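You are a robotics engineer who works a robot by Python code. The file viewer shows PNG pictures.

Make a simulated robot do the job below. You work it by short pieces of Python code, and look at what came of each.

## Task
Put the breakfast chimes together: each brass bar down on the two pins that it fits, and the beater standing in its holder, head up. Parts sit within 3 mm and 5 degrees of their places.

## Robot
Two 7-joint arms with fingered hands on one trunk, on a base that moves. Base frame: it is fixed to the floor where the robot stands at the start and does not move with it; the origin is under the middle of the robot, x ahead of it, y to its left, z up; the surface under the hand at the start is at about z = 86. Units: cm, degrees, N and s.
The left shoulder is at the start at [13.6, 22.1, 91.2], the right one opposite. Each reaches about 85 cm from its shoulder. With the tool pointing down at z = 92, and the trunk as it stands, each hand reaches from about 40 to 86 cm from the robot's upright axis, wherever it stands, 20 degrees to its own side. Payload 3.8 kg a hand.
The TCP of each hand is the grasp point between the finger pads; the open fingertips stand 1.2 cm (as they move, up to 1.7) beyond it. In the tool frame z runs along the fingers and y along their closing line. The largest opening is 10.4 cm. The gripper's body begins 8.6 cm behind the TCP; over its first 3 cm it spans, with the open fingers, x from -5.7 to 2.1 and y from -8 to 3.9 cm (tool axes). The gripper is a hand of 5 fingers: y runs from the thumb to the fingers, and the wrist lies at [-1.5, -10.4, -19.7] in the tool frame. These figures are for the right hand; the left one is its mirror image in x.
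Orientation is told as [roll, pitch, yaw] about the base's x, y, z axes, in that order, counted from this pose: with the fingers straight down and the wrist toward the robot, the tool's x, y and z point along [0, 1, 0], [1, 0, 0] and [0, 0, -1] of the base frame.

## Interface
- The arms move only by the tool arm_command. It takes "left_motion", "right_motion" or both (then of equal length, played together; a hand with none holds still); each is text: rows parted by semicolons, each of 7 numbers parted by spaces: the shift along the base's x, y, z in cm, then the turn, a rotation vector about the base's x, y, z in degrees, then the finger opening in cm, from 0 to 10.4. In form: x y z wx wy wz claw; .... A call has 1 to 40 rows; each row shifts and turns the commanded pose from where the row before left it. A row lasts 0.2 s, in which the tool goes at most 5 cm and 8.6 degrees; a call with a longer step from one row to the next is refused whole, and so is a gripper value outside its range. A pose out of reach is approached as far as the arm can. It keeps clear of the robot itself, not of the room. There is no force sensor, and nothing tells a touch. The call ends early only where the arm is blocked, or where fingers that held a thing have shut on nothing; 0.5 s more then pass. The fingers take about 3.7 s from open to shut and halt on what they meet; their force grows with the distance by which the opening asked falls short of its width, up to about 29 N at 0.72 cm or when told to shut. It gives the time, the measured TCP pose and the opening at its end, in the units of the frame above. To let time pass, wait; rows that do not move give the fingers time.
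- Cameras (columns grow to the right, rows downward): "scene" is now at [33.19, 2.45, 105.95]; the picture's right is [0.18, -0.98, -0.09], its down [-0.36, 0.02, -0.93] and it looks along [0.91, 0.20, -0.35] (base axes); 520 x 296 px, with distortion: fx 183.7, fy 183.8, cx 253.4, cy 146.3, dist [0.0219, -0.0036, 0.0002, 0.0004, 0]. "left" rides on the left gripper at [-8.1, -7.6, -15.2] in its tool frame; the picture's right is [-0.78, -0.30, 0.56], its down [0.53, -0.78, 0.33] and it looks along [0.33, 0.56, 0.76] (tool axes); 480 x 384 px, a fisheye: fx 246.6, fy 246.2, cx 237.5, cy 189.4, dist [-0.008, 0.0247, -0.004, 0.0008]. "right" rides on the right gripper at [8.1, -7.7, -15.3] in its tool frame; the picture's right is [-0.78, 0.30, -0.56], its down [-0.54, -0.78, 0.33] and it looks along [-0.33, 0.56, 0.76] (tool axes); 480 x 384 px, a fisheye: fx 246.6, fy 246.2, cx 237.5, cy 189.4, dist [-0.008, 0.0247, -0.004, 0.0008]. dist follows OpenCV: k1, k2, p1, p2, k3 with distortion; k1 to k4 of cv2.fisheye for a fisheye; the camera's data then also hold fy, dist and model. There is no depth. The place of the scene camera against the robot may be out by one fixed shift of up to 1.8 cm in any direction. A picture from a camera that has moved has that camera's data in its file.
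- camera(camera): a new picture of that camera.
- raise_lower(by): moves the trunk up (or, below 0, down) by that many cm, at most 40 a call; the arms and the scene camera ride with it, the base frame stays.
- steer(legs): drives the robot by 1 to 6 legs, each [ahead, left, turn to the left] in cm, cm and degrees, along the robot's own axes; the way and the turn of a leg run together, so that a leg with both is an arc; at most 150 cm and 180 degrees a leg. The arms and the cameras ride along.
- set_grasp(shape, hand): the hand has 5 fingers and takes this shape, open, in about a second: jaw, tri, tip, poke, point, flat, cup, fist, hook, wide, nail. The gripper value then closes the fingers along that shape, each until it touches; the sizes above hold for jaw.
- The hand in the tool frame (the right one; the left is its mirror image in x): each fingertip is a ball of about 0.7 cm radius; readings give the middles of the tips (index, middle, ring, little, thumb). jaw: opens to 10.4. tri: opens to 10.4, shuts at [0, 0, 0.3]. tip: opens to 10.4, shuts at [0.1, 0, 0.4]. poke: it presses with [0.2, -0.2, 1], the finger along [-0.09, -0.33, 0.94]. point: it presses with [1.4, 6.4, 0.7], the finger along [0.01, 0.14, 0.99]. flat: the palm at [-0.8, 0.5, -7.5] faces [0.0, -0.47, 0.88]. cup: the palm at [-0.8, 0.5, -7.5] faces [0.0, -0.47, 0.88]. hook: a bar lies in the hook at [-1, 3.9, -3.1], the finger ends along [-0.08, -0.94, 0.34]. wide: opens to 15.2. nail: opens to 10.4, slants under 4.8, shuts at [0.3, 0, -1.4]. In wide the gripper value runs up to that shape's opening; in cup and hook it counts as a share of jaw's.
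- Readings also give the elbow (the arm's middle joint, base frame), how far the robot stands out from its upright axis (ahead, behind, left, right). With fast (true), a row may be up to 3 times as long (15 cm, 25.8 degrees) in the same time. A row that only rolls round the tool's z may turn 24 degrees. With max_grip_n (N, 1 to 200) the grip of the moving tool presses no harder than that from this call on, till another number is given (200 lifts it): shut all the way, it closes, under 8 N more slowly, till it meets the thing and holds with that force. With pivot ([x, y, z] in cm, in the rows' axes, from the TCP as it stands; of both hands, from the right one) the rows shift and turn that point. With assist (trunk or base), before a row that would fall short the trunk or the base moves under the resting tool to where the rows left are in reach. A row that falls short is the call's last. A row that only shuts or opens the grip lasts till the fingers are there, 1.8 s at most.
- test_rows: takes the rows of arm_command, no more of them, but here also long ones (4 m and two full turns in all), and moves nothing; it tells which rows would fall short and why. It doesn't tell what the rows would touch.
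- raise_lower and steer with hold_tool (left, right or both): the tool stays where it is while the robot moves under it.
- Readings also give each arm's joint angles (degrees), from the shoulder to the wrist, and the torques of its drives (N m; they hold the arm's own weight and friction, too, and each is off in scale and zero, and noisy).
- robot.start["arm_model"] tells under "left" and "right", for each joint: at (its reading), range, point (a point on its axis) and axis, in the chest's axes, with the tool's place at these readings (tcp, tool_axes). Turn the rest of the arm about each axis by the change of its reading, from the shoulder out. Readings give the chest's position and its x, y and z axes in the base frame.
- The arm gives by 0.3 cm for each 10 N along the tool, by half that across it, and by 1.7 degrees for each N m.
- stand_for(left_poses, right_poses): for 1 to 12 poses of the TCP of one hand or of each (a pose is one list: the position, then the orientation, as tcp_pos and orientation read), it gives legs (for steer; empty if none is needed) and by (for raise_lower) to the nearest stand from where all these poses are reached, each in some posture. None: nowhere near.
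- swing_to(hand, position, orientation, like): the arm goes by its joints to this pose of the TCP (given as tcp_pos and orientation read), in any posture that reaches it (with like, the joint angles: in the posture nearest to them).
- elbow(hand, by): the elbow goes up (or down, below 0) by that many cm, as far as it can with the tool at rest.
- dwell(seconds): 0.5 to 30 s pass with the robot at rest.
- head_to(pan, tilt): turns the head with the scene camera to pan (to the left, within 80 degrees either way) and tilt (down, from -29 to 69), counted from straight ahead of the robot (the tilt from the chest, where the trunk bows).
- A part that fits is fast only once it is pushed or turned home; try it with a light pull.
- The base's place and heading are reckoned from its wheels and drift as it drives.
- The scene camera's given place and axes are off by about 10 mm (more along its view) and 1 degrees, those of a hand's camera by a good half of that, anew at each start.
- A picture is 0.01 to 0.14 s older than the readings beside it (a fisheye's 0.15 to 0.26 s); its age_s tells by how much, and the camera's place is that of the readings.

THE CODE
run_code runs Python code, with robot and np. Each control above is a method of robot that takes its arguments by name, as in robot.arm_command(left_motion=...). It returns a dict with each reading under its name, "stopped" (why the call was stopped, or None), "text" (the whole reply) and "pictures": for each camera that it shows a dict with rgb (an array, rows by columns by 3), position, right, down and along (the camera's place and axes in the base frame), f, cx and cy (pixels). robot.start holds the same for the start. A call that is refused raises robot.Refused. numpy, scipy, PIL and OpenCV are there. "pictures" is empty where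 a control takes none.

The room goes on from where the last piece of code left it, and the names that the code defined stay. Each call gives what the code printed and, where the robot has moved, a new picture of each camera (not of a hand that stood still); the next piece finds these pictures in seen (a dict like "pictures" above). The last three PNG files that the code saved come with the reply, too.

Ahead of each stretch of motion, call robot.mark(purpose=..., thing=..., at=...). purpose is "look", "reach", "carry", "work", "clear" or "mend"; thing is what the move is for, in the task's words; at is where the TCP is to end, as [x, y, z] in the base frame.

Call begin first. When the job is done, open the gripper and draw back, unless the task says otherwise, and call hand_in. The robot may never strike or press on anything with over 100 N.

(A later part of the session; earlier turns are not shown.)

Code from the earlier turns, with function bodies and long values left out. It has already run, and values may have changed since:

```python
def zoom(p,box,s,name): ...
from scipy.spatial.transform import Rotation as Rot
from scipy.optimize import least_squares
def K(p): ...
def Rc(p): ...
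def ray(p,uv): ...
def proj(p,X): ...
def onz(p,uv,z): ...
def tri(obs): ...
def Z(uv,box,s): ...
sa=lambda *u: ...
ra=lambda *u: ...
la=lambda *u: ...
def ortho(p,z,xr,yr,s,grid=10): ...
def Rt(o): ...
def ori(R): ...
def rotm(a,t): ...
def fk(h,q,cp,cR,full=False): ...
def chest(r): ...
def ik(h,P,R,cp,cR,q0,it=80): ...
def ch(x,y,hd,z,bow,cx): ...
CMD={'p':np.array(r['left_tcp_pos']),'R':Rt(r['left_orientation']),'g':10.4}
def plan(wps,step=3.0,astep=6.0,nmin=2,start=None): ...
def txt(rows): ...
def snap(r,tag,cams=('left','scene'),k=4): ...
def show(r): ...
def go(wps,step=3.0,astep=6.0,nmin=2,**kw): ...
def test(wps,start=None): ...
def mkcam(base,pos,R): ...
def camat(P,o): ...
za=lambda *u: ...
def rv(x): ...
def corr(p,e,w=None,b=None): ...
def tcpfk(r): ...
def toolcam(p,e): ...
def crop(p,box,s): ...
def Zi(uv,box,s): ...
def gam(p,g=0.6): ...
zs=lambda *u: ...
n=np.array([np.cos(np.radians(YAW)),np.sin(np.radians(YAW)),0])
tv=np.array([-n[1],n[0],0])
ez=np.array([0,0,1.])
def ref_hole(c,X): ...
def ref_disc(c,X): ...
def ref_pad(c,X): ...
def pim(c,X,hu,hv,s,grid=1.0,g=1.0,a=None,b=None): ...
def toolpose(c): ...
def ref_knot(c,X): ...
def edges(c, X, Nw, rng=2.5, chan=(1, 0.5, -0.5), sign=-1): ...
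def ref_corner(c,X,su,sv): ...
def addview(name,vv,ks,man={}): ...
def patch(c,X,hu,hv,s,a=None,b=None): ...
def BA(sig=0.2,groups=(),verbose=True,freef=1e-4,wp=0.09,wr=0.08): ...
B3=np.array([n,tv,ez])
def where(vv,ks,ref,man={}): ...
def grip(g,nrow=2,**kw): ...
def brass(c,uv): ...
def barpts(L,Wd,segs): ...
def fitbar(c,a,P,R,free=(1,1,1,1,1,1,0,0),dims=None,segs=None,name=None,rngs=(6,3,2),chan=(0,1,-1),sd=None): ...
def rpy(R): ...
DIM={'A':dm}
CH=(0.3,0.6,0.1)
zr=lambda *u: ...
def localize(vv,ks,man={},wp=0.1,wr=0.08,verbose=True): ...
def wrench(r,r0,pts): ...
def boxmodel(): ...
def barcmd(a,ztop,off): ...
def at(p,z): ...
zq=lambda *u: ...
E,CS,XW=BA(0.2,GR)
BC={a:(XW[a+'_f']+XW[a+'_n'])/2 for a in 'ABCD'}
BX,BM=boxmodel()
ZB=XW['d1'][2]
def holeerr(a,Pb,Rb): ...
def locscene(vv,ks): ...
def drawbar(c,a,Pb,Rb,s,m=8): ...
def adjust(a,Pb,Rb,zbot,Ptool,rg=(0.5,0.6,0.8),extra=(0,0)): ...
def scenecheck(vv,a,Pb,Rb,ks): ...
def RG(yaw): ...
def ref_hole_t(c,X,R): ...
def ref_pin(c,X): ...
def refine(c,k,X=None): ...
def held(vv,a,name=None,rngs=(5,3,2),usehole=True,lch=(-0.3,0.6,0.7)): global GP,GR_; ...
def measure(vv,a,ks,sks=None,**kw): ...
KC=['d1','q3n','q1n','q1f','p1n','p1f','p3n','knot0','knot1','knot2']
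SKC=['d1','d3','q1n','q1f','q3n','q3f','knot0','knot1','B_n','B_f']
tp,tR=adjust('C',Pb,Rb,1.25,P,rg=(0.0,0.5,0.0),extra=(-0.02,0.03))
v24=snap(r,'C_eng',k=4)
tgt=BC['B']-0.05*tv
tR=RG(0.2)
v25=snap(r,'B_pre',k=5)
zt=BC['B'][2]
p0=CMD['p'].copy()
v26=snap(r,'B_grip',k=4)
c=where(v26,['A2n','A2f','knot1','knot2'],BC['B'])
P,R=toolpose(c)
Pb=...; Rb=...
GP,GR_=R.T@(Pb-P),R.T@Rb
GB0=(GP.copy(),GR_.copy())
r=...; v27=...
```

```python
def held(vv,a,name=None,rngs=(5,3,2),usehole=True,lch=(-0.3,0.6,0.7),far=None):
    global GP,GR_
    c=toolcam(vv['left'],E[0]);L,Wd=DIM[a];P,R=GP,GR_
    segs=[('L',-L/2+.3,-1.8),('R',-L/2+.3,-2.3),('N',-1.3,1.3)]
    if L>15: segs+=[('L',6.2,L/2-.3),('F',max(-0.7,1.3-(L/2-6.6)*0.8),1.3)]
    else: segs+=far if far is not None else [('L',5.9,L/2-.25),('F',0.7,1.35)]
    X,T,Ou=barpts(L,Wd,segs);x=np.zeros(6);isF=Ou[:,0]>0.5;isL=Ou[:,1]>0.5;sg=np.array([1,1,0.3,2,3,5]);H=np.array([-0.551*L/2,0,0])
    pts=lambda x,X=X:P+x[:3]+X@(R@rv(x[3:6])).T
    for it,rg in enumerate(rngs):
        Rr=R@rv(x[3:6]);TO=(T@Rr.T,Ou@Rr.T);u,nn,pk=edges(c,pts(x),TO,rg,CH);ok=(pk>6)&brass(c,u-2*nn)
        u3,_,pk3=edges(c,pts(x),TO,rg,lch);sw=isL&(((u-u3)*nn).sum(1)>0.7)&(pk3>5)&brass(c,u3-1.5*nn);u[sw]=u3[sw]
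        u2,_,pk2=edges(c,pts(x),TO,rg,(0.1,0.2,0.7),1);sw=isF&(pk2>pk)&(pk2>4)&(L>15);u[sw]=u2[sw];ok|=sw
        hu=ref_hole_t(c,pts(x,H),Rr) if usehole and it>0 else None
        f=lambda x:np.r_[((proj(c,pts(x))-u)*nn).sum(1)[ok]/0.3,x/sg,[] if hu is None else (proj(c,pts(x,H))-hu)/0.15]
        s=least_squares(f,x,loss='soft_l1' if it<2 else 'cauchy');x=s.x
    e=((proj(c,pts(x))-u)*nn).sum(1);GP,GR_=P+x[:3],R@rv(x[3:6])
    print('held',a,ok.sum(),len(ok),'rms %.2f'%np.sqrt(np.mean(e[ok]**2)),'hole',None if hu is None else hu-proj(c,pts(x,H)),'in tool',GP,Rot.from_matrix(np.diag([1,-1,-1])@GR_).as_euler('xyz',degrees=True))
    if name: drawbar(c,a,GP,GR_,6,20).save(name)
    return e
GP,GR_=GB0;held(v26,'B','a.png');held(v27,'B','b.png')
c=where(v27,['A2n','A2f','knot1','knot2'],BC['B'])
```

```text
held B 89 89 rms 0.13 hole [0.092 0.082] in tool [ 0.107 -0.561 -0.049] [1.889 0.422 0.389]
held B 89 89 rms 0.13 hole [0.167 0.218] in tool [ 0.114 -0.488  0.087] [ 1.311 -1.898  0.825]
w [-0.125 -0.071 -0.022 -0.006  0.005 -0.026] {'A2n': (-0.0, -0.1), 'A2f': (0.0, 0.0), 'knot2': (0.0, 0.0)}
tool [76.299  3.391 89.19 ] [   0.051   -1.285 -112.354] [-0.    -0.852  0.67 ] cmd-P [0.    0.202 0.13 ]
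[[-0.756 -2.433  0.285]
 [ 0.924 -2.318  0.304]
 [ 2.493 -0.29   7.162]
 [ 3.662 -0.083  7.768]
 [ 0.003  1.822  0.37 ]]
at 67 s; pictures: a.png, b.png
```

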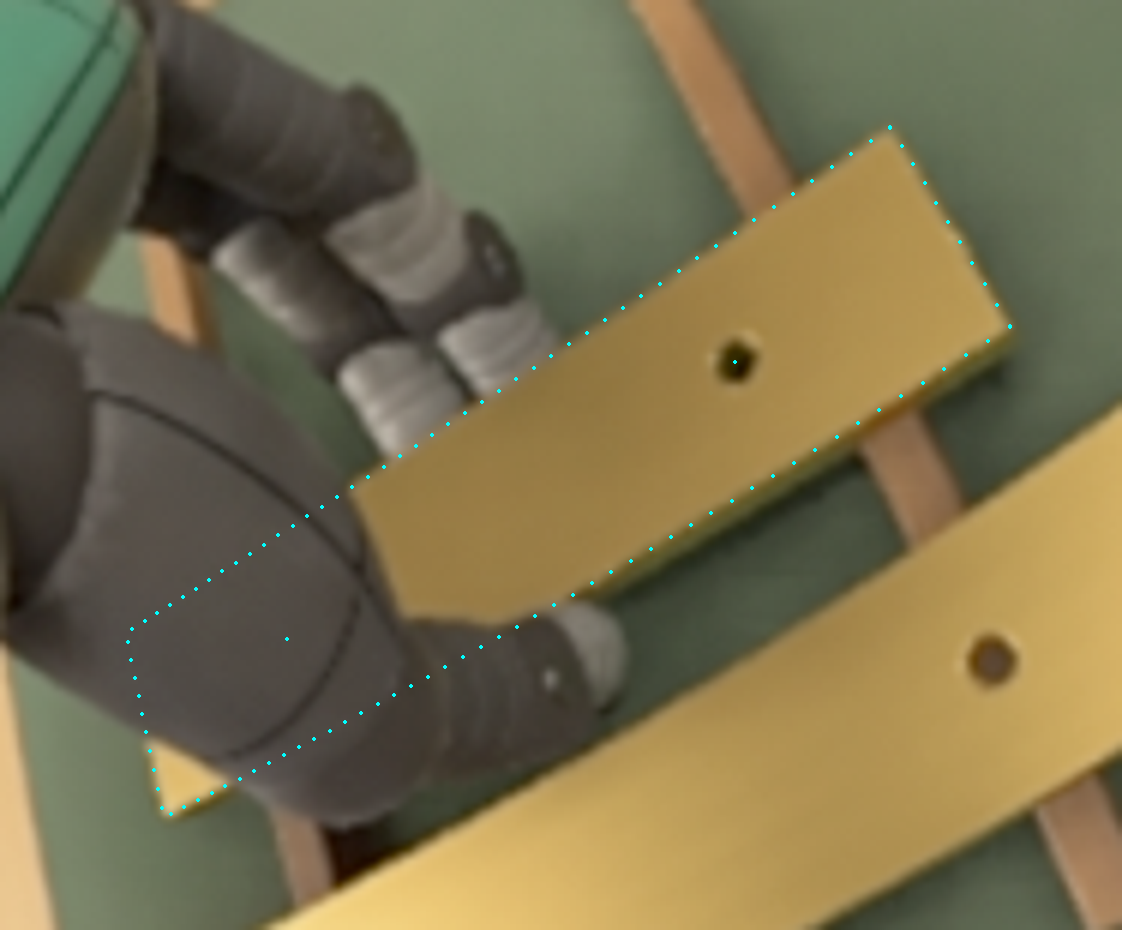

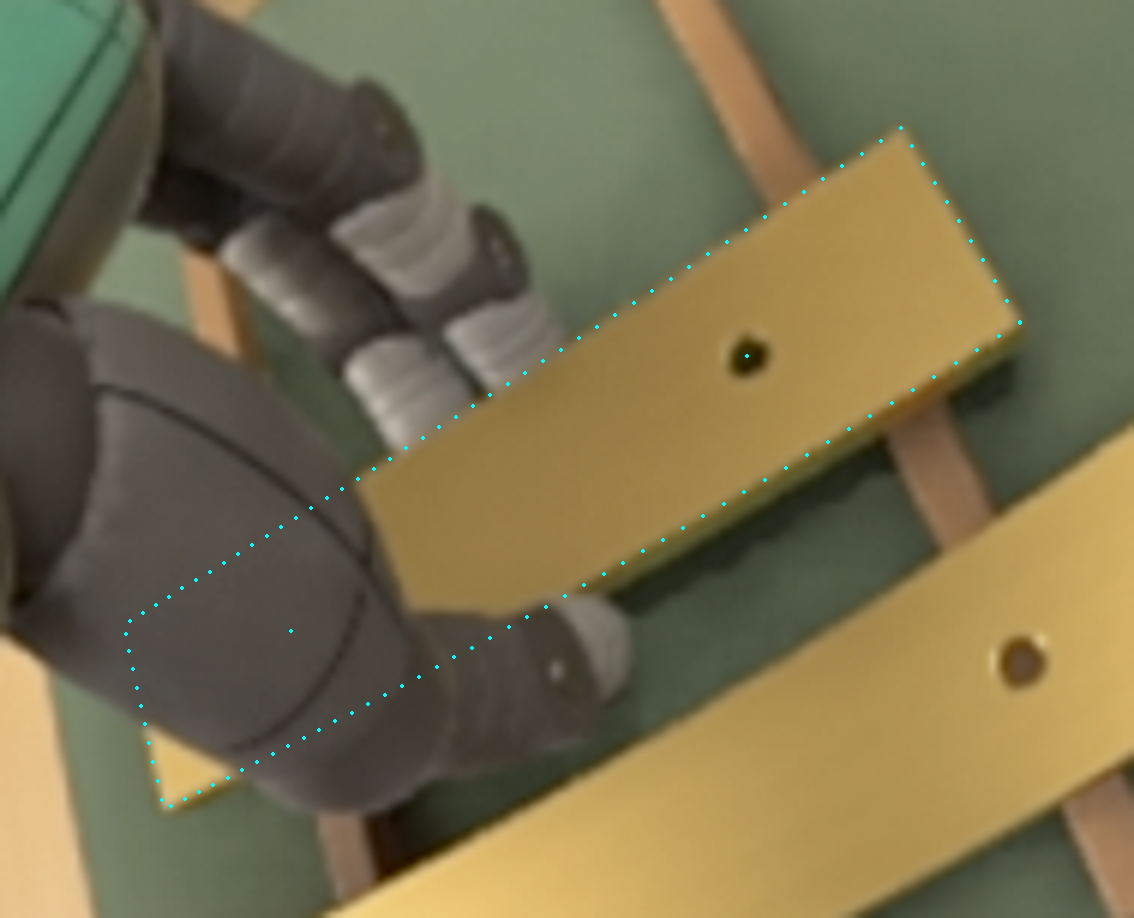

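```python
tp,tR=barcmd('B',ZB+2.95,np.array([0.03,0.0,0.1]));print(tp,ori(tR));p0=CMD['p'].copy()
r=go([(at(p0,91.8),CMD['R'],0),(at(p0+0.22*(tp-p0)-0.8*n,95.2),tR,0),(at(p0+0.55*(tp-p0)-1.6*n,96.2),tR,0),(at(p0+0.88*(tp-p0)-1.0*n,95.9),tR,0),(tp,tR,0)],step=1.8)
v28=snap(r,'B_over',k=6)
KB=['d3','q3n','q3f','p3n','p3f','p2n','p2f','A2n','knot0','knot1','knot2'];SKB=['d3','q3n','q3f','knot0','knot1','knot2','A2n','A2f']
P,Pb,Rb=measure(v28,'B',KB,SKB,name='c.png')
```

```text
[81.265 21.02  94.77 ] [  -1.879   -1.338 -113.102]
t 70.8 stop None tcp [81.2, 21.01, 94.75] [-1.9, -1.3, -113.0] cmd [81.265 21.02  94.77 ] [  -1.879   -1.338 -113.102] grip 2.4
 q [87.4, 40.8, -61.8, 69.7, 109.0, -89.1, -62.2] elbow [63.32, 51.42, 106.94] chest [23.27, 25.0, 111.69]
 tips [[-0.76, 1.57, 0.42], [0.92, 1.46, 0.4], [2.5, -0.41, -6.5], [3.67, -0.6, -7.11], [0.08, -2.77, 0.33]]
 tq [17.6, 0.81, 6.81, 2.2, 0.86, 0.22, 0.1]
w [ 0.011 -0.028 -0.005 -0.058  0.033 -0.089] {'d3': (-0.5, 0.4), 'q3n': (-0.3, -0.2), 'p3n': (0.5, 0.2), 'p3f': (0.3, 0.0), 'p2n': (-0.4, -0.1), 'p2f': (1.1, -0.2), 'A2n': (-0.2, -0.3), 'knot0': (0.1, 0.2), 'knot1': (0.1, -0.0), 'knot2': (0.0, 0.0)}
held B 89 89 rms 0.14 hole [ 0.047 -0.118] in tool [ 0.159 -0.493  0.1  ] [ 0.93  -0.277 -0.276]
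 hole n err u,v [-0.006 -0.125] bottom over box 2.57
 hole f err u,v [-0.009 -0.279] bottom over box 2.36
 rpy [-0.515  1.522 -1.134]
 cmd-P [0.066 0.213 0.066] tcp over box 3.09
scene w [ 0.067  0.01   0.033  0.001 -0.029 -0.029] {'d3': (-0.1, 0.0), 'q3n': (0.1, 0.1), 'q3f': (0.0, 0.0), 'knot0': (-0.2, -0.0), 'knot1': (-0.1, -0.0), 'knot2': (-0.0, -0.0), 'A2n': (0.2, -0.2), 'A2f': (0.1, 0.1)}
 scene: bar lower by (edge) -0.23 (hole) -0.15 [-0.542 -0.225]
at 71 s; pictures: scene, left, c.png, b.png, a.png
```

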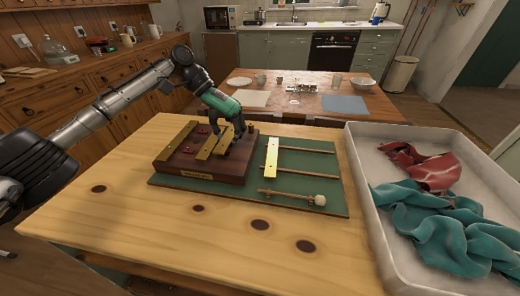

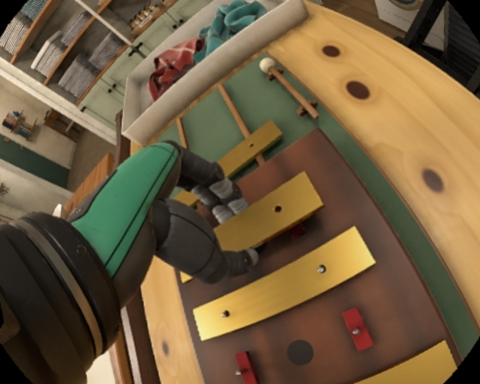

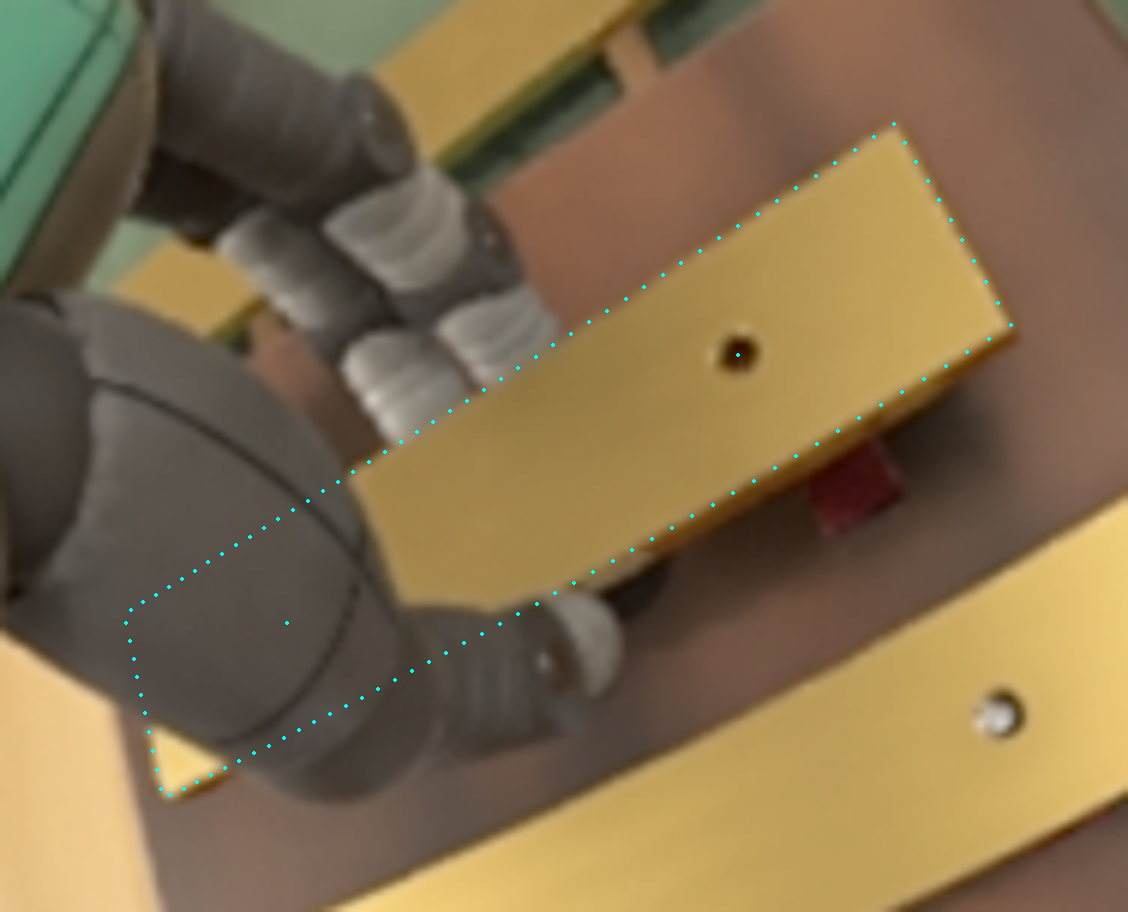

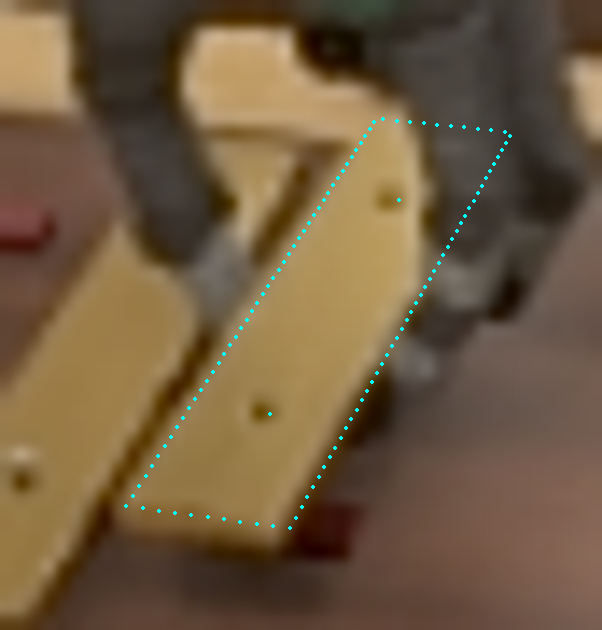

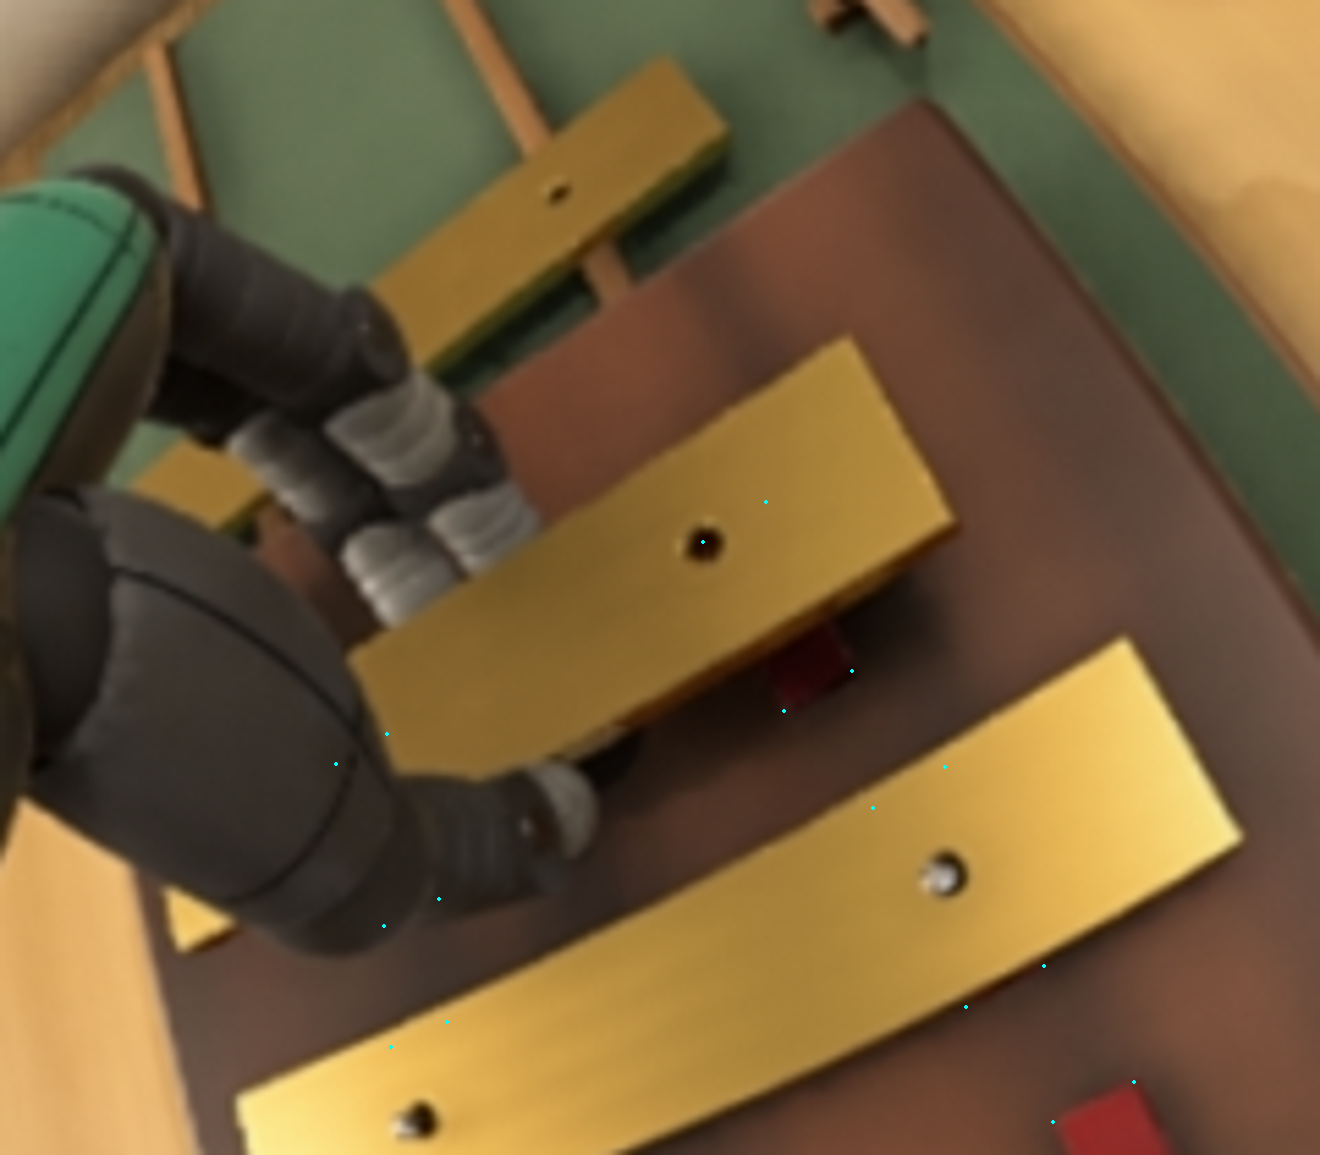

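```python
tp,tR=adjust('B',Pb,Rb,2.1,P,rg=(0.3,0.8,0.7),extra=(0,-0.08))
r=go([(tp,tR,0)],step=0.3,astep=1.0,nmin=3);v29=snap(r,'B_over2',k=6)
P,Pb,Rb=measure(v29,'B',KB,SKB)
```

```text
adjust [ 0.001  0.118 -0.373] [ 0.155 -1.218  0.794]
t 71.7 stop None tcp [81.06, 21.09, 94.33] [-0.8, -0.9, -112.6] cmd [81.311 21.129 94.397] [  -0.662   -1.179 -112.335] grip 2.4
 q [86.7, 41.8, -61.7, 71.5, 108.2, -87.7, -61.9] elbow [62.84, 51.58, 106.86] chest [23.26, 24.99, 111.69]
 tips [[-0.76, 1.57, 0.42], [0.92, 1.46, 0.4], [2.5, -0.41, -6.5], [3.67, -0.6, -7.11], [0.08, -2.77, 0.33]]
 tq [16.93, 1.65, 7.27, 2.48, 0.87, 0.39, 0.05]
w [ 0.015  0.068 -0.025 -0.183  0.414 -0.01 ] {'q3n': (-0.8, 0.0), 'p3n': (-0.1, 0.3), 'p3f': (0.1, -0.1), 'p2n': (0.3, -0.1), 'p2f': (0.7, 0.1), 'A2n': (-0.2, -0.4), 'knot0': (0.0, 0.0), 'knot1': (-0.1, -0.1), 'knot2': (-0.1, 0.0)}
held B 89 89 rms 0.17 hole [0.059 0.008] in tool [ 0.152 -0.508  0.067] [ 1.103 -0.108 -0.457]
 hole n err u,v [0.004 0.16 ] bottom over box 2.21
 hole f err u,v [0.002 0.058] bottom over box 2.09
 rpy [-0.206  0.874 -0.748]
 cmd-P [0.053 0.04  0.047] tcp over box 2.73
scene w [ 0.066  0.008  0.036 -0.001 -0.03  -0.028] {'d3': (-0.1, 0.0), 'q3n': (0.1, 0.1), 'q3f': (0.0, -0.0), 'knot0': (-0.2, -0.0), 'knot1': (-0.1, -0.0), 'knot2': (-0.0, -0.0), 'A2n': (0.2, -0.2), 'A2f': (0.1, 0.1)}
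 scene: bar lower by (edge) -0.02 (hole) 0.03 [ 0.246 -0.092]
at 72 s; pictures: scene, left, b.png, a.png
```

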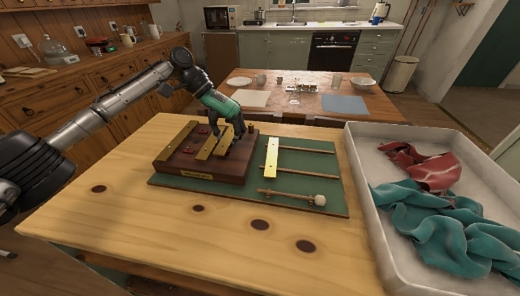

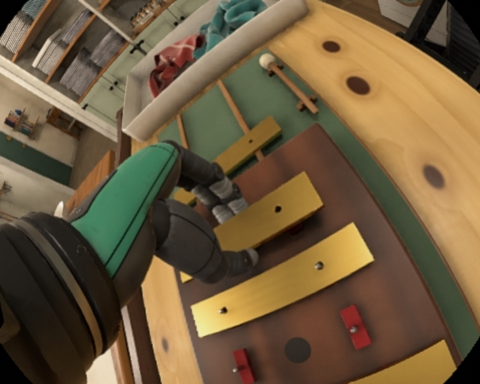

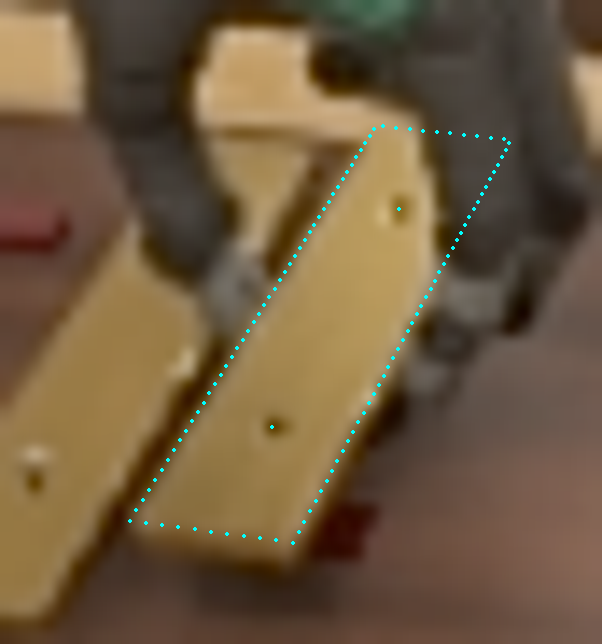

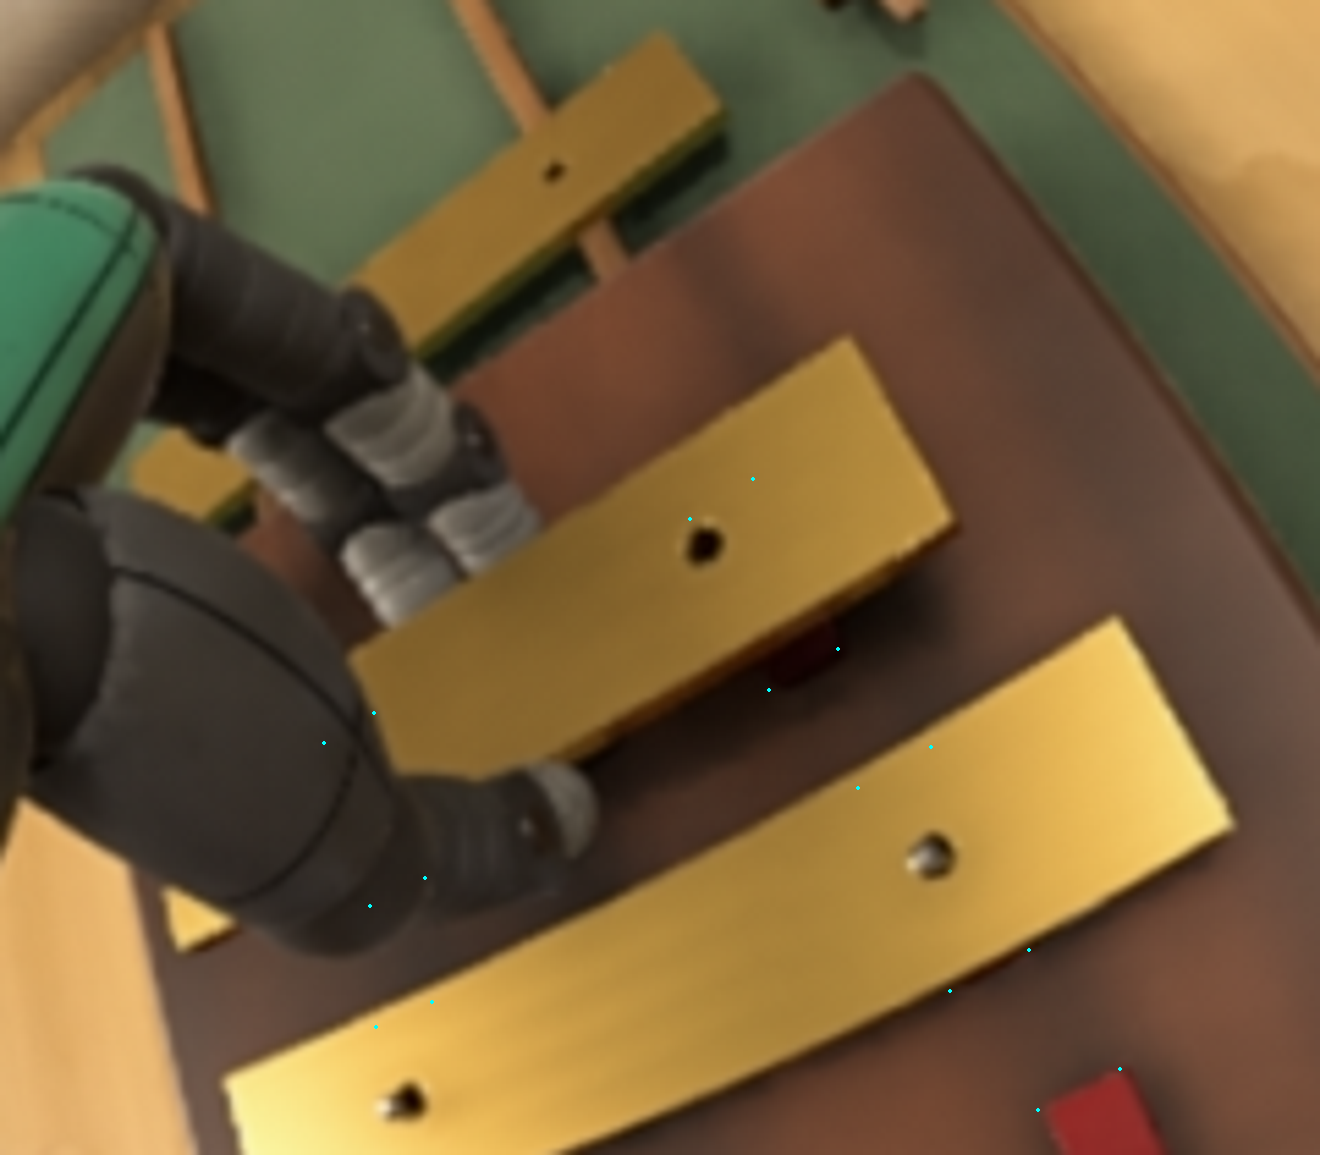

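```python
tp,tR=adjust('B',Pb,Rb,1.2,P,rg=(0.0,0.3,0.4),extra=(0,0.03))
r=go([(tp+0.75*ez,tR,0),(tp,tR,0)],step=0.3);v30=snap(r,'B_eng',k=4)
P,Pb,Rb=measure(v30,'B',KB,SKB,usehole=False)
```

```text
adjust [-0.003 -0.08  -0.951] [ 0.    -0.262  0.299]
t 72.8 stop None tcp [81.16, 20.94, 93.35] [-0.4, -1.4, -112.1] cmd [81.277 21.056 93.446] [  -0.399   -1.181 -112.041] grip 2.36
 q [86.2, 42.7, -63.1, 72.3, 109.0, -85.5, -62.4] elbow [62.76, 52.22, 106.56] chest [23.26, 24.99, 111.7]
 tips [[-0.76, 1.57, 0.42], [0.92, 1.46, 0.4], [2.5, -0.41, -6.5], [3.67, -0.6, -7.11], [0.0, -2.7, 0.32]]
 tq [17.17, 1.41, 7.16, 1.97, 0.89, 0.35, 0.06]
w [-0.043  0.077  0.072 -0.036  0.003  0.032] {'d3': (-0.6, 0.3), 'q3n': (0.0, -0.3), 'p3n': (0.5, 0.4), 'p3f': (0.8, -0.1), 'p2n': (-0.4, -0.2), 'A2n': (-0.1, -0.2), 'knot0': (-0.0, 0.1), 'knot1': (-0.0, -0.0), 'knot2': (-0.0, 0.1)}
held B 89 89 rms 0.16 hole None in tool [ 0.102 -0.544 -0.013] [1.578 0.605 0.343]
 hole n err u,v [-0.018 -0.012] bottom over box 1.44
 hole f err u,v [-0.019  0.053] bottom over box 1.31
 rpy [0.075 0.95  0.475]
 cmd-P [ 0.018  0.09  -0.045] tcp over box 1.87
scene w [ 0.072  0.008  0.03  -0.001 -0.021 -0.033] {'d3': (0.2, 0.1), 'q3n': (-0.1, 0.1), 'q3f': (0.0, -0.0), 'knot0': (-0.2, -0.0), 'knot1': (-0.1, -0.0), 'knot2': (-0.0, -0.0), 'A2n': (0.2, -0.2), 'A2f': (0.1, 0.1)}
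 scene: bar lower by (edge) 0.13 (hole) -0.98 [-5.344  0.648]
at 73 s; pictures: scene, left, b.png, a.png
```

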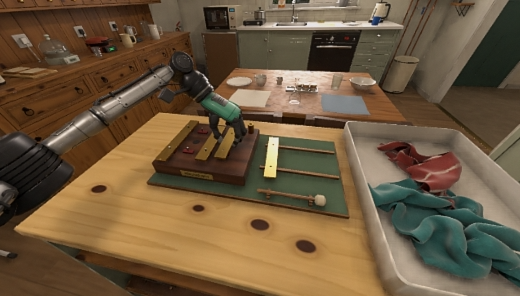

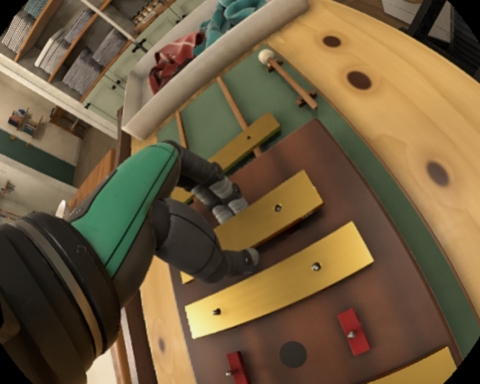

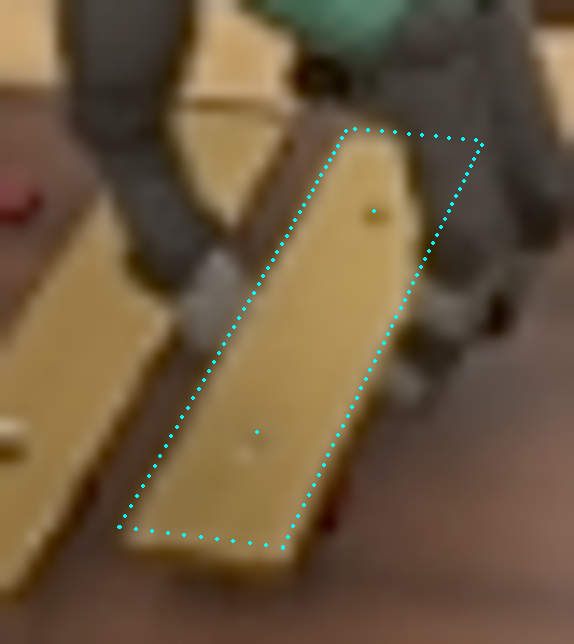

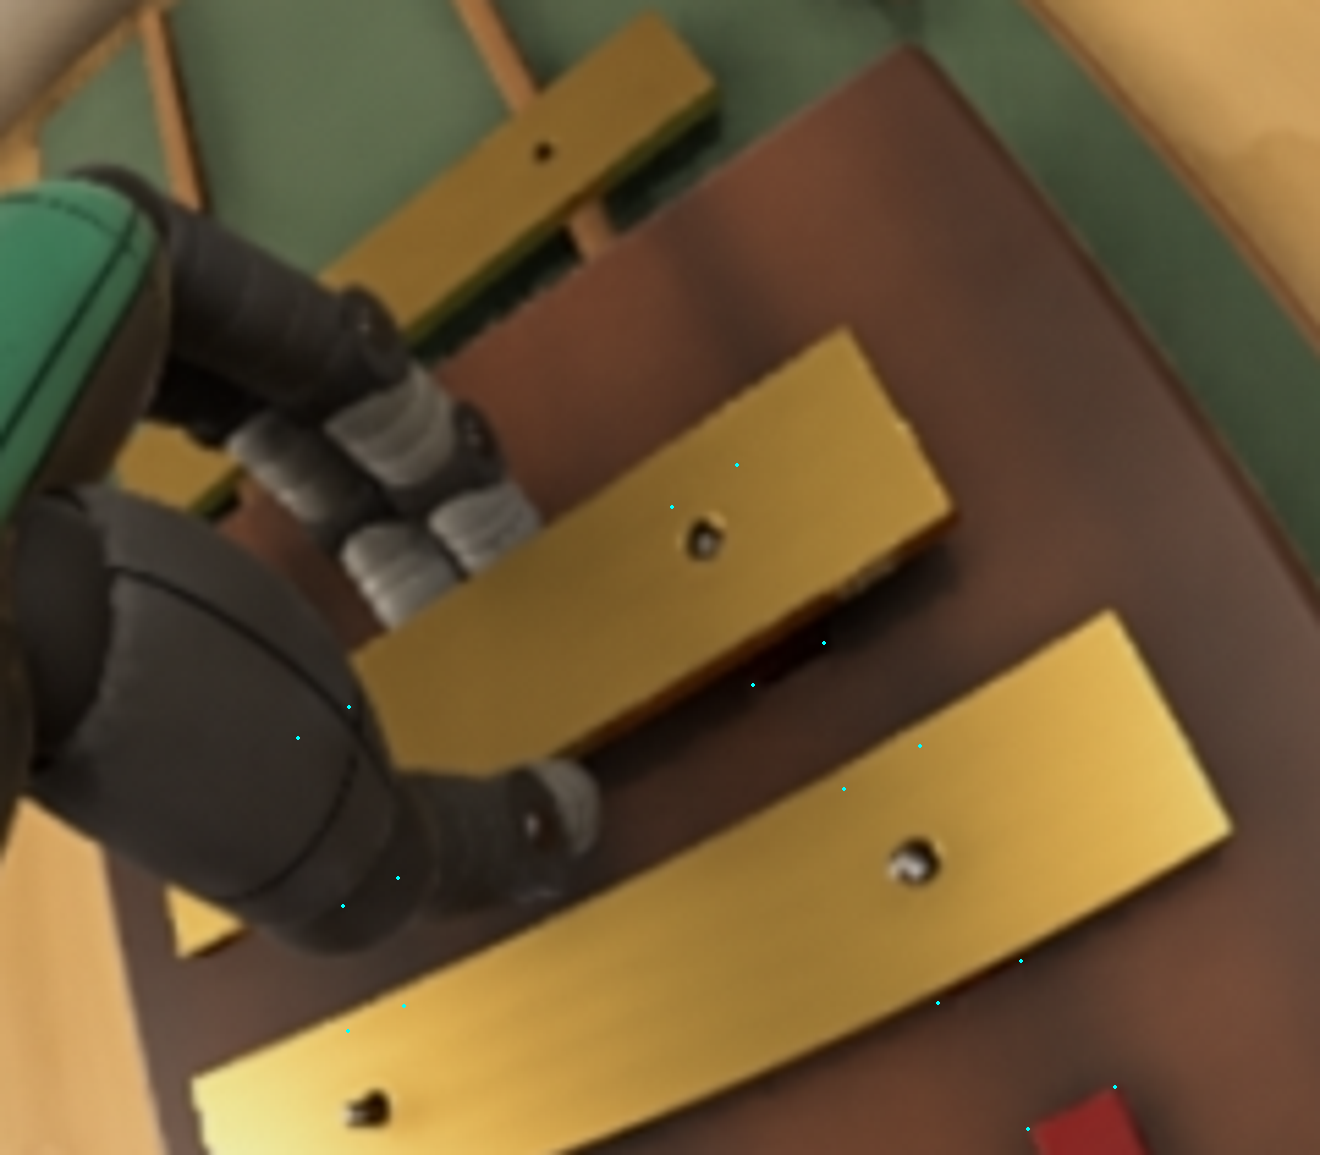

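```python
r=go([(CMD['p']-0.5*ez,CMD['R'],0)],step=0.3);v31=snap(r,'B_seat',k=3);P,Pb,Rb=measure(v31,'B',KB,usehole=False)
ok=abs(rpy(Rb)[1])<2.2 and Pb[2]-ZB<1.6
if ok:
    robot.mark(purpose="clear",thing="shortest brass bar",at=list(CMD['p']+2.5*ez))
    r=grip(4.5,1)
    CA=(XW['A2n']+XW['A2f'])/2;dA=XW['A2f']-XW['A2n'];yA=np.degrees(np.arctan2(dA@tv,dA@n));print(CA,yA)
    robot.mark(purpose="reach",thing="last brass bar (second longest)",at=list(CA))
    tgt=CA+0.05*tv;p0=CMD['p'].copy();tR=RG(yA)
    r=go([(p0+1.8*ez,CMD['R'],4.5),(at(p0+0.3*(tgt-p0),95.6),tR,4.2),(at(p0+0.85*(tgt-p0),94.6),tR,3.7),(tgt+4*ez,tR,3.7),(tgt+1.9*ez,tR,3.7)],step=2.2);v32=snap(r,'A_pre2',k=5)
    c=where(v32,['A2n','knot1','knot2','p1n'],CA)
    zoom(v32['left'],(140,30,480,384),3.5,'a.png');zoom(v32['scene'],(130,90,320,200),7,'b.png')
```

```text
t 73.7 stop None tcp [81.12, 21.16, 92.9] [-0.3, -1.4, -112.1] cmd [81.277 21.056 92.946] [  -0.399   -1.181 -112.041] grip 2.36
 q [85.7, 42.8, -63.1, 72.5, 108.8, -85.1, -62.6] elbow [62.79, 52.51, 106.24] chest [23.26, 24.99, 111.7]
 tips [[-0.76, 1.57, 0.42], [0.92, 1.46, 0.4], [2.5, -0.41, -6.5], [3.67, -0.6, -7.11], [0.0, -2.7, 0.32]]
 tq [16.66, 1.63, 6.8, 2.4, 0.78, 0.25, 0.11]
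w [-0.014  0.02   0.002 -0.202  0.044  0.056] {'q3n': (-0.6, -0.2), 'p3n': (0.2, 0.5), 'p3f': (0.5, 0.0), 'p2n': (-0.0, -0.1), 'A2n': (-0.4, -0.4), 'knot0': (0.0, 0.1), 'knot1': (-0.0, -0.0), 'knot2': (-0.0, 0.1)}
held B 89 89 rms 0.17 hole None in tool [ 0.1   -0.562 -0.051] [1.956 1.106 0.067]
 hole n err u,v [-0.084  0.068] bottom over box 0.99
 hole f err u,v [-0.086  0.093] bottom over box 0.81
 rpy [0.363 1.33  0.187]
 cmd-P [ 0.079  0.052 -0.036] tcp over box 1.36
t 76.1 stop None tcp [81.14, 21.17, 92.91] [-0.2, -1.3, -112.2] cmd [81.277 21.056 92.946] [  -0.399   -1.181 -112.041] grip 4.61
 q [85.7, 42.7, -63.1, 72.4, 108.7, -85.1, -62.7] elbow [62.79, 52.51, 106.24] chest [23.22, 24.98, 111.7]
 tips [[-0.8, 2.97, 0.46], [0.87, 2.98, 0.41], [2.43, -0.83, -5.62], [3.54, -0.77, -6.27], [-0.01, -3.22, 0.3]]
 tq [15.5, 2.4, 6.01, 1.51, 0.41, 0.05, 0.08]
[78.308  8.816 88.521] 3.6836478016366496
t 78.5 stop None tcp [78.37, 8.96, 90.31] [0.1, -1.2, -108.7] cmd [78.328  8.862 90.421] [   0.      -1.2   -108.816] grip 3.59
 q [85.8, 28.2, -66.7, 68.9, 101.3, -75.5, -51.9] elbow [63.79, 44.67, 105.19] chest [23.27, 24.97, 111.64]
 tips [[-0.73, 2.49, 0.45], [0.96, 2.48, 0.44], [2.55, -0.6, -5.57], [3.65, -0.8, -6.22], [0.03, -2.55, 0.29]]
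 tq [17.19, 0.98, 6.31, 2.66, 0.6, 0.45, 0.07]
w [ 0.164  0.002  0.155 -0.009 -0.001  0.032] {'A2n': (-0.1, 0.1), 'knot1': (0.1, -0.0), 'knot2': (-0.1, -0.0)}
tool [78.427  8.92  90.448] [   0.086   -1.186 -108.725] [0.07  0.142 1.927] cmd-P [-0.07  -0.092 -0.027]
[[-0.493 -2.4    1.527]
 [ 1.192 -2.278  1.54 ]
 [ 2.559  1.023  7.487]
 [ 3.641  1.308  8.134]
 [-0.067  2.682  1.584]]
at 79 s; pictures: scene, left, a.png, b.png
```

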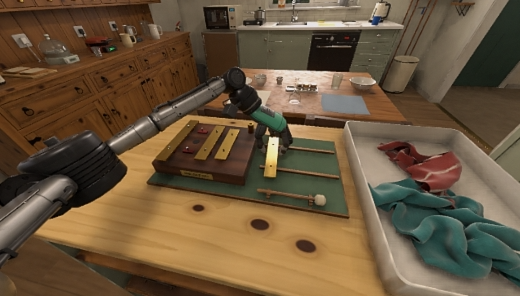

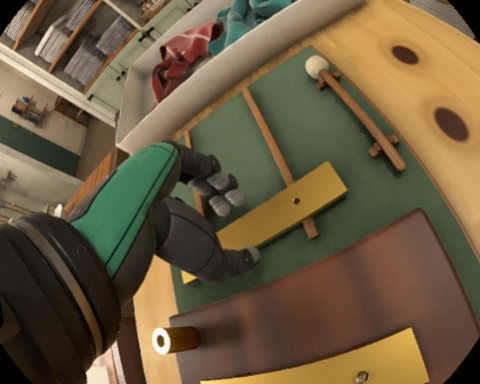

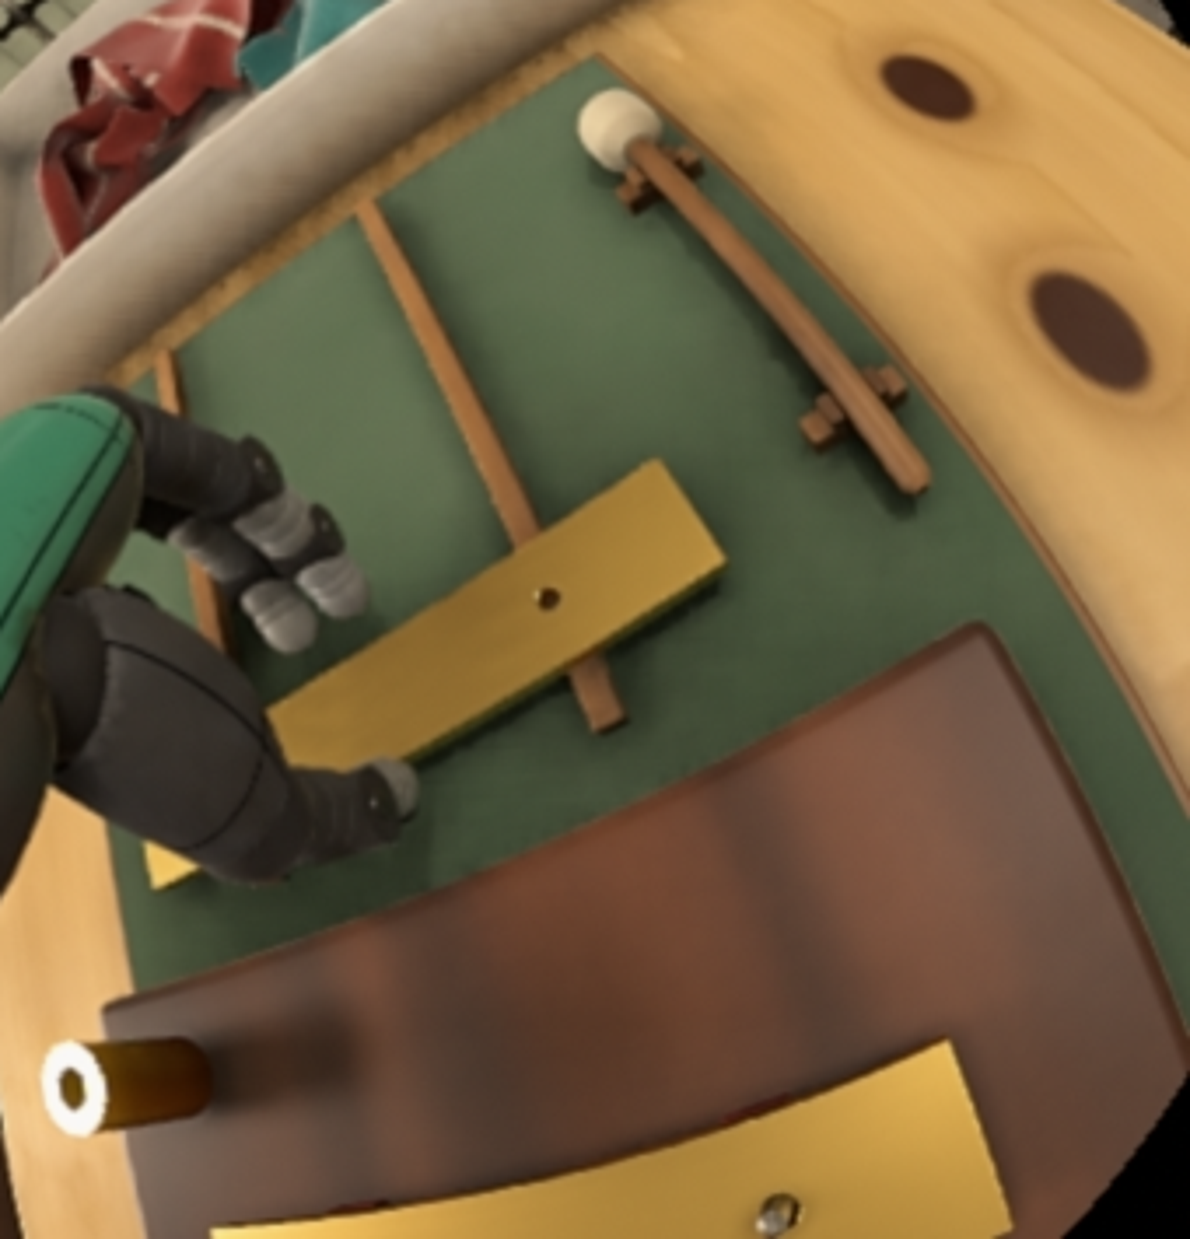

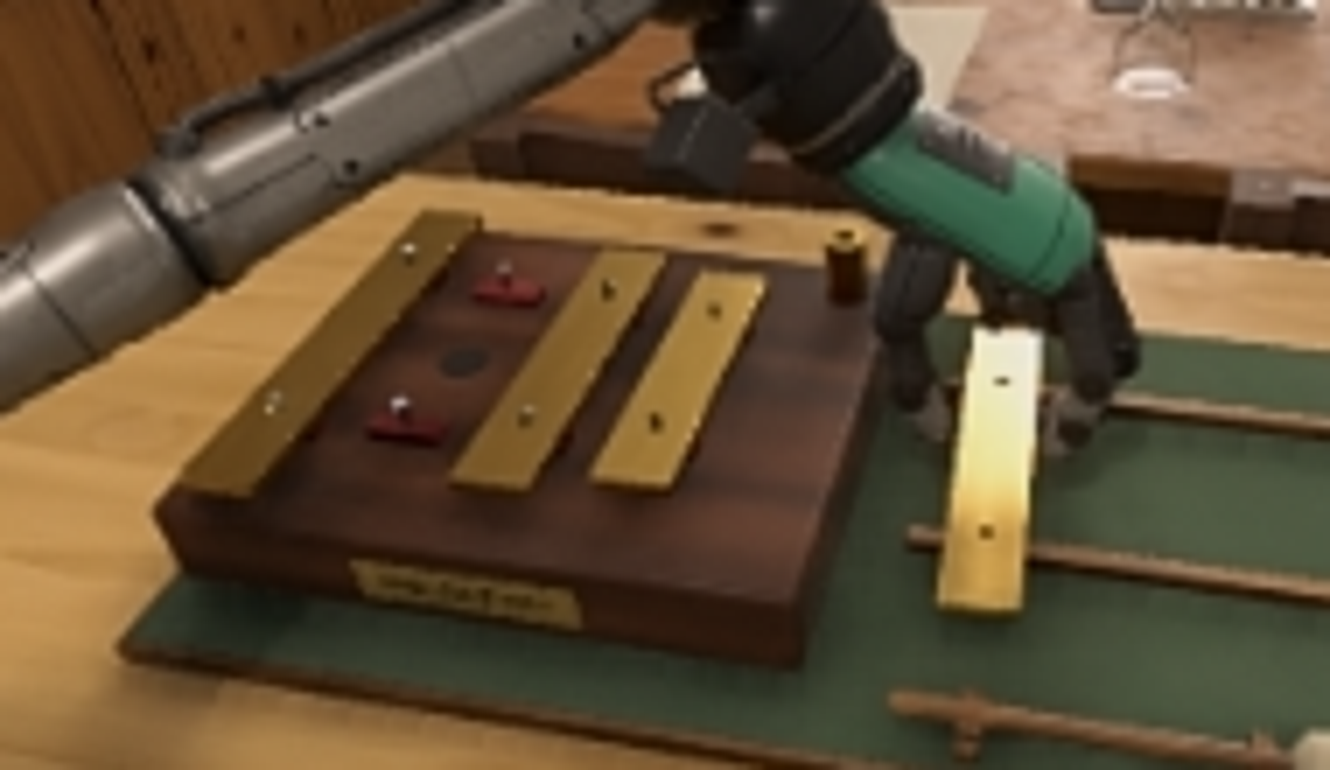

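```python
r=go([(at(CMD['p']-0.08*tv-0.04*n,CA[2]-0.2),tR,3.7)],step=0.8)
r=grip(0,3,max_grip_n=8.5);v33=snap(r,'A_grip2',k=4)
GP=np.array([0,-0.1,-0.05]);GR_=np.diag([1.,-1,-1])@rv([1.2,0,0.2]);held(v33,'A',rngs=(8,4,2))
robot.mark(purpose="carry",thing="last brass bar to its pins",at=list(at(BM['d3'],93.1)))
r=go([(CMD['p']+1.0*ez,CMD['R'],0)],step=0.5);v34=snap(r,'A_up1',k=4);held(v34,'A','a.png')
eul=Rot.from_matrix(np.diag([1,-1,-1])@GR_).as_euler('xyz',degrees=True)
if abs(GP[2])<0.17 and abs(eul).max()<3 and not r['stopped']:
    GR_=np.diag([1.,-1,-1])@Rot.from_euler('xyz',[1.3,eul[1]*0.5,eul[2]*0.7],degrees=True).as_matrix()
    tp,tR=barcmd('A',ZB+2.95,np.array([0.04,0.0,0.08]));p0=CMD['p'].copy()
    r=go([(at(p0,92.5),CMD['R'],0),(at(p0+0.07*(tp-p0),95.5),tR,0),(at(p0+0.3*(tp-p0),96.6),tR,0),(at(p0+0.85*(tp-p0),95.8),tR,0),(tp,tR,0)],step=1.9)
    v35=snap(r,'A_over',k=6)
    KA=['p4n','p4f','p2n','p1n','knot0','knot1','knot2'];SKA=['knot0','knot1','knot2']
    P,Pb,Rb=measure(v35,'A',KA,SKA);zoom(v35['left'],(140,30,480,384),3.5,'c.png')
```

```text
t 79.7 stop None tcp [78.25, 8.86, 88.45] [0.2, -1.2, -108.7] cmd [78.26   8.803 88.321] [   0.      -1.2   -108.816] grip 3.65
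 q [84.8, 28.4, -68.5, 68.9, 101.6, -73.2, -52.9] elbow [63.63, 45.03, 104.66] chest [23.12, 24.88, 111.58]
 tips [[-0.73, 2.49, 0.45], [0.96, 2.48, 0.44], [2.55, -0.6, -5.57], [3.65, -0.8, -6.22], [0.03, -2.55, 0.29]]
 tq [15.61, 0.06, 4.85, 1.72, 0.31, 0.18, 0.02]
t 81.3 stop None tcp [78.29, 8.89, 88.44] [0.1, -1.1, -108.7] cmd [78.26   8.803 88.321] [   0.      -1.2   -108.816] grip 2.68
 q [84.8, 28.4, -68.5, 68.9, 101.6, -73.3, -52.9] elbow [63.63, 45.03, 104.66] chest [23.16, 24.88, 111.57]
 tips [[-0.76, 2.0, 0.42], [0.83, 2.01, 0.39], [2.37, -0.72, -6.3], [3.59, -0.81, -6.78], [0.0, -2.15, 0.3]]
 tq [15.23, 0.13, 5.03, 2.2, 0.52, 0.41, 0.03]
held A 130 130 rms 0.13 hole [0.075 0.138] in tool [ 0.061 -0.012 -0.005] [0.872 0.046 0.037]
t 82.4 stop None tcp [78.21, 8.78, 89.07] [0.0, -1.1, -108.8] cmd [78.26   8.803 89.321] [   0.      -1.2   -108.816] grip 2.63
 q [85.3, 28.4, -68.1, 69.1, 101.7, -73.9, -52.3] elbow [63.45, 44.78, 105.0] chest [23.26, 24.84, 111.62]
 tips [[-0.94, 1.95, 0.4], [0.82, 2.07, 0.38], [2.49, -0.38, -6.63], [3.66, -0.6, -7.07], [0.0, -2.15, 0.3]]
 tq [19.27, 0.06, 7.86, 2.27, 0.91, 0.44, 0.05]
held A 130 130 rms 0.12 hole [0.48  0.053] in tool [ 0.065 -0.007  0.   ] [ 1.813 -0.202 -0.374]
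t 87.2 stop None tcp [85.29, 31.08, 94.42] [-0.2, -1.4, -112.0] cmd [85.448 31.067 94.648] [  -0.107   -1.3   -112.016] grip 2.66
 q [86.9, 48.5, -59.7, 62.9, 110.3, -94.7, -74.2] elbow [61.91, 54.99, 107.05] chest [23.26, 24.86, 111.62]
 tips [[-0.77, 2.0, 0.4], [0.87, 2.05, 0.38], [2.49, -0.38, -6.63], [3.66, -0.6, -7.07], [-0.13, -2.15, 0.3]]
 tq [16.83, 2.52, 6.76, 2.57, 1.11, 0.12, 0.12]
w [-0.083  0.018  0.021 -0.136  0.026  0.054] {'p4n': (-0.0, 0.3), 'p4f': (-0.0, -0.0), 'p2n': (0.2, 0.0), 'p1n': (0.5, -0.5), 'knot0': (-0.3, 0.0), 'knot1': (-0.2, -0.0), 'knot2': (-0.2, 0.0)}
held A 130 130 rms 0.11 hole [0.289 0.003] in tool [ 0.054 -0.004  0.007] [ 0.38  -0.249  1.037]
 hole n err u,v [-0.096 -0.18 ] bottom over box 2.20
 hole f err u,v [-0.1    0.051] bottom over box 2.23
 rpy [-1.053 -0.15   1.351]
 cmd-P [0.125 0.068 0.309] tcp over box 2.72
scene w [ 0.041  0.003  0.047  0.004 -0.049  0.006] {'knot0': (-0.0, -0.0), 'knot1': (-0.0, -0.0), 'knot2': (0.0, -0.0)}
 scene: bar lower by (edge) -0.05 (hole) 0.05 [ 0.414 -0.169]
at 87 s; pictures: scene, left, b.png, a.png, c.png
```

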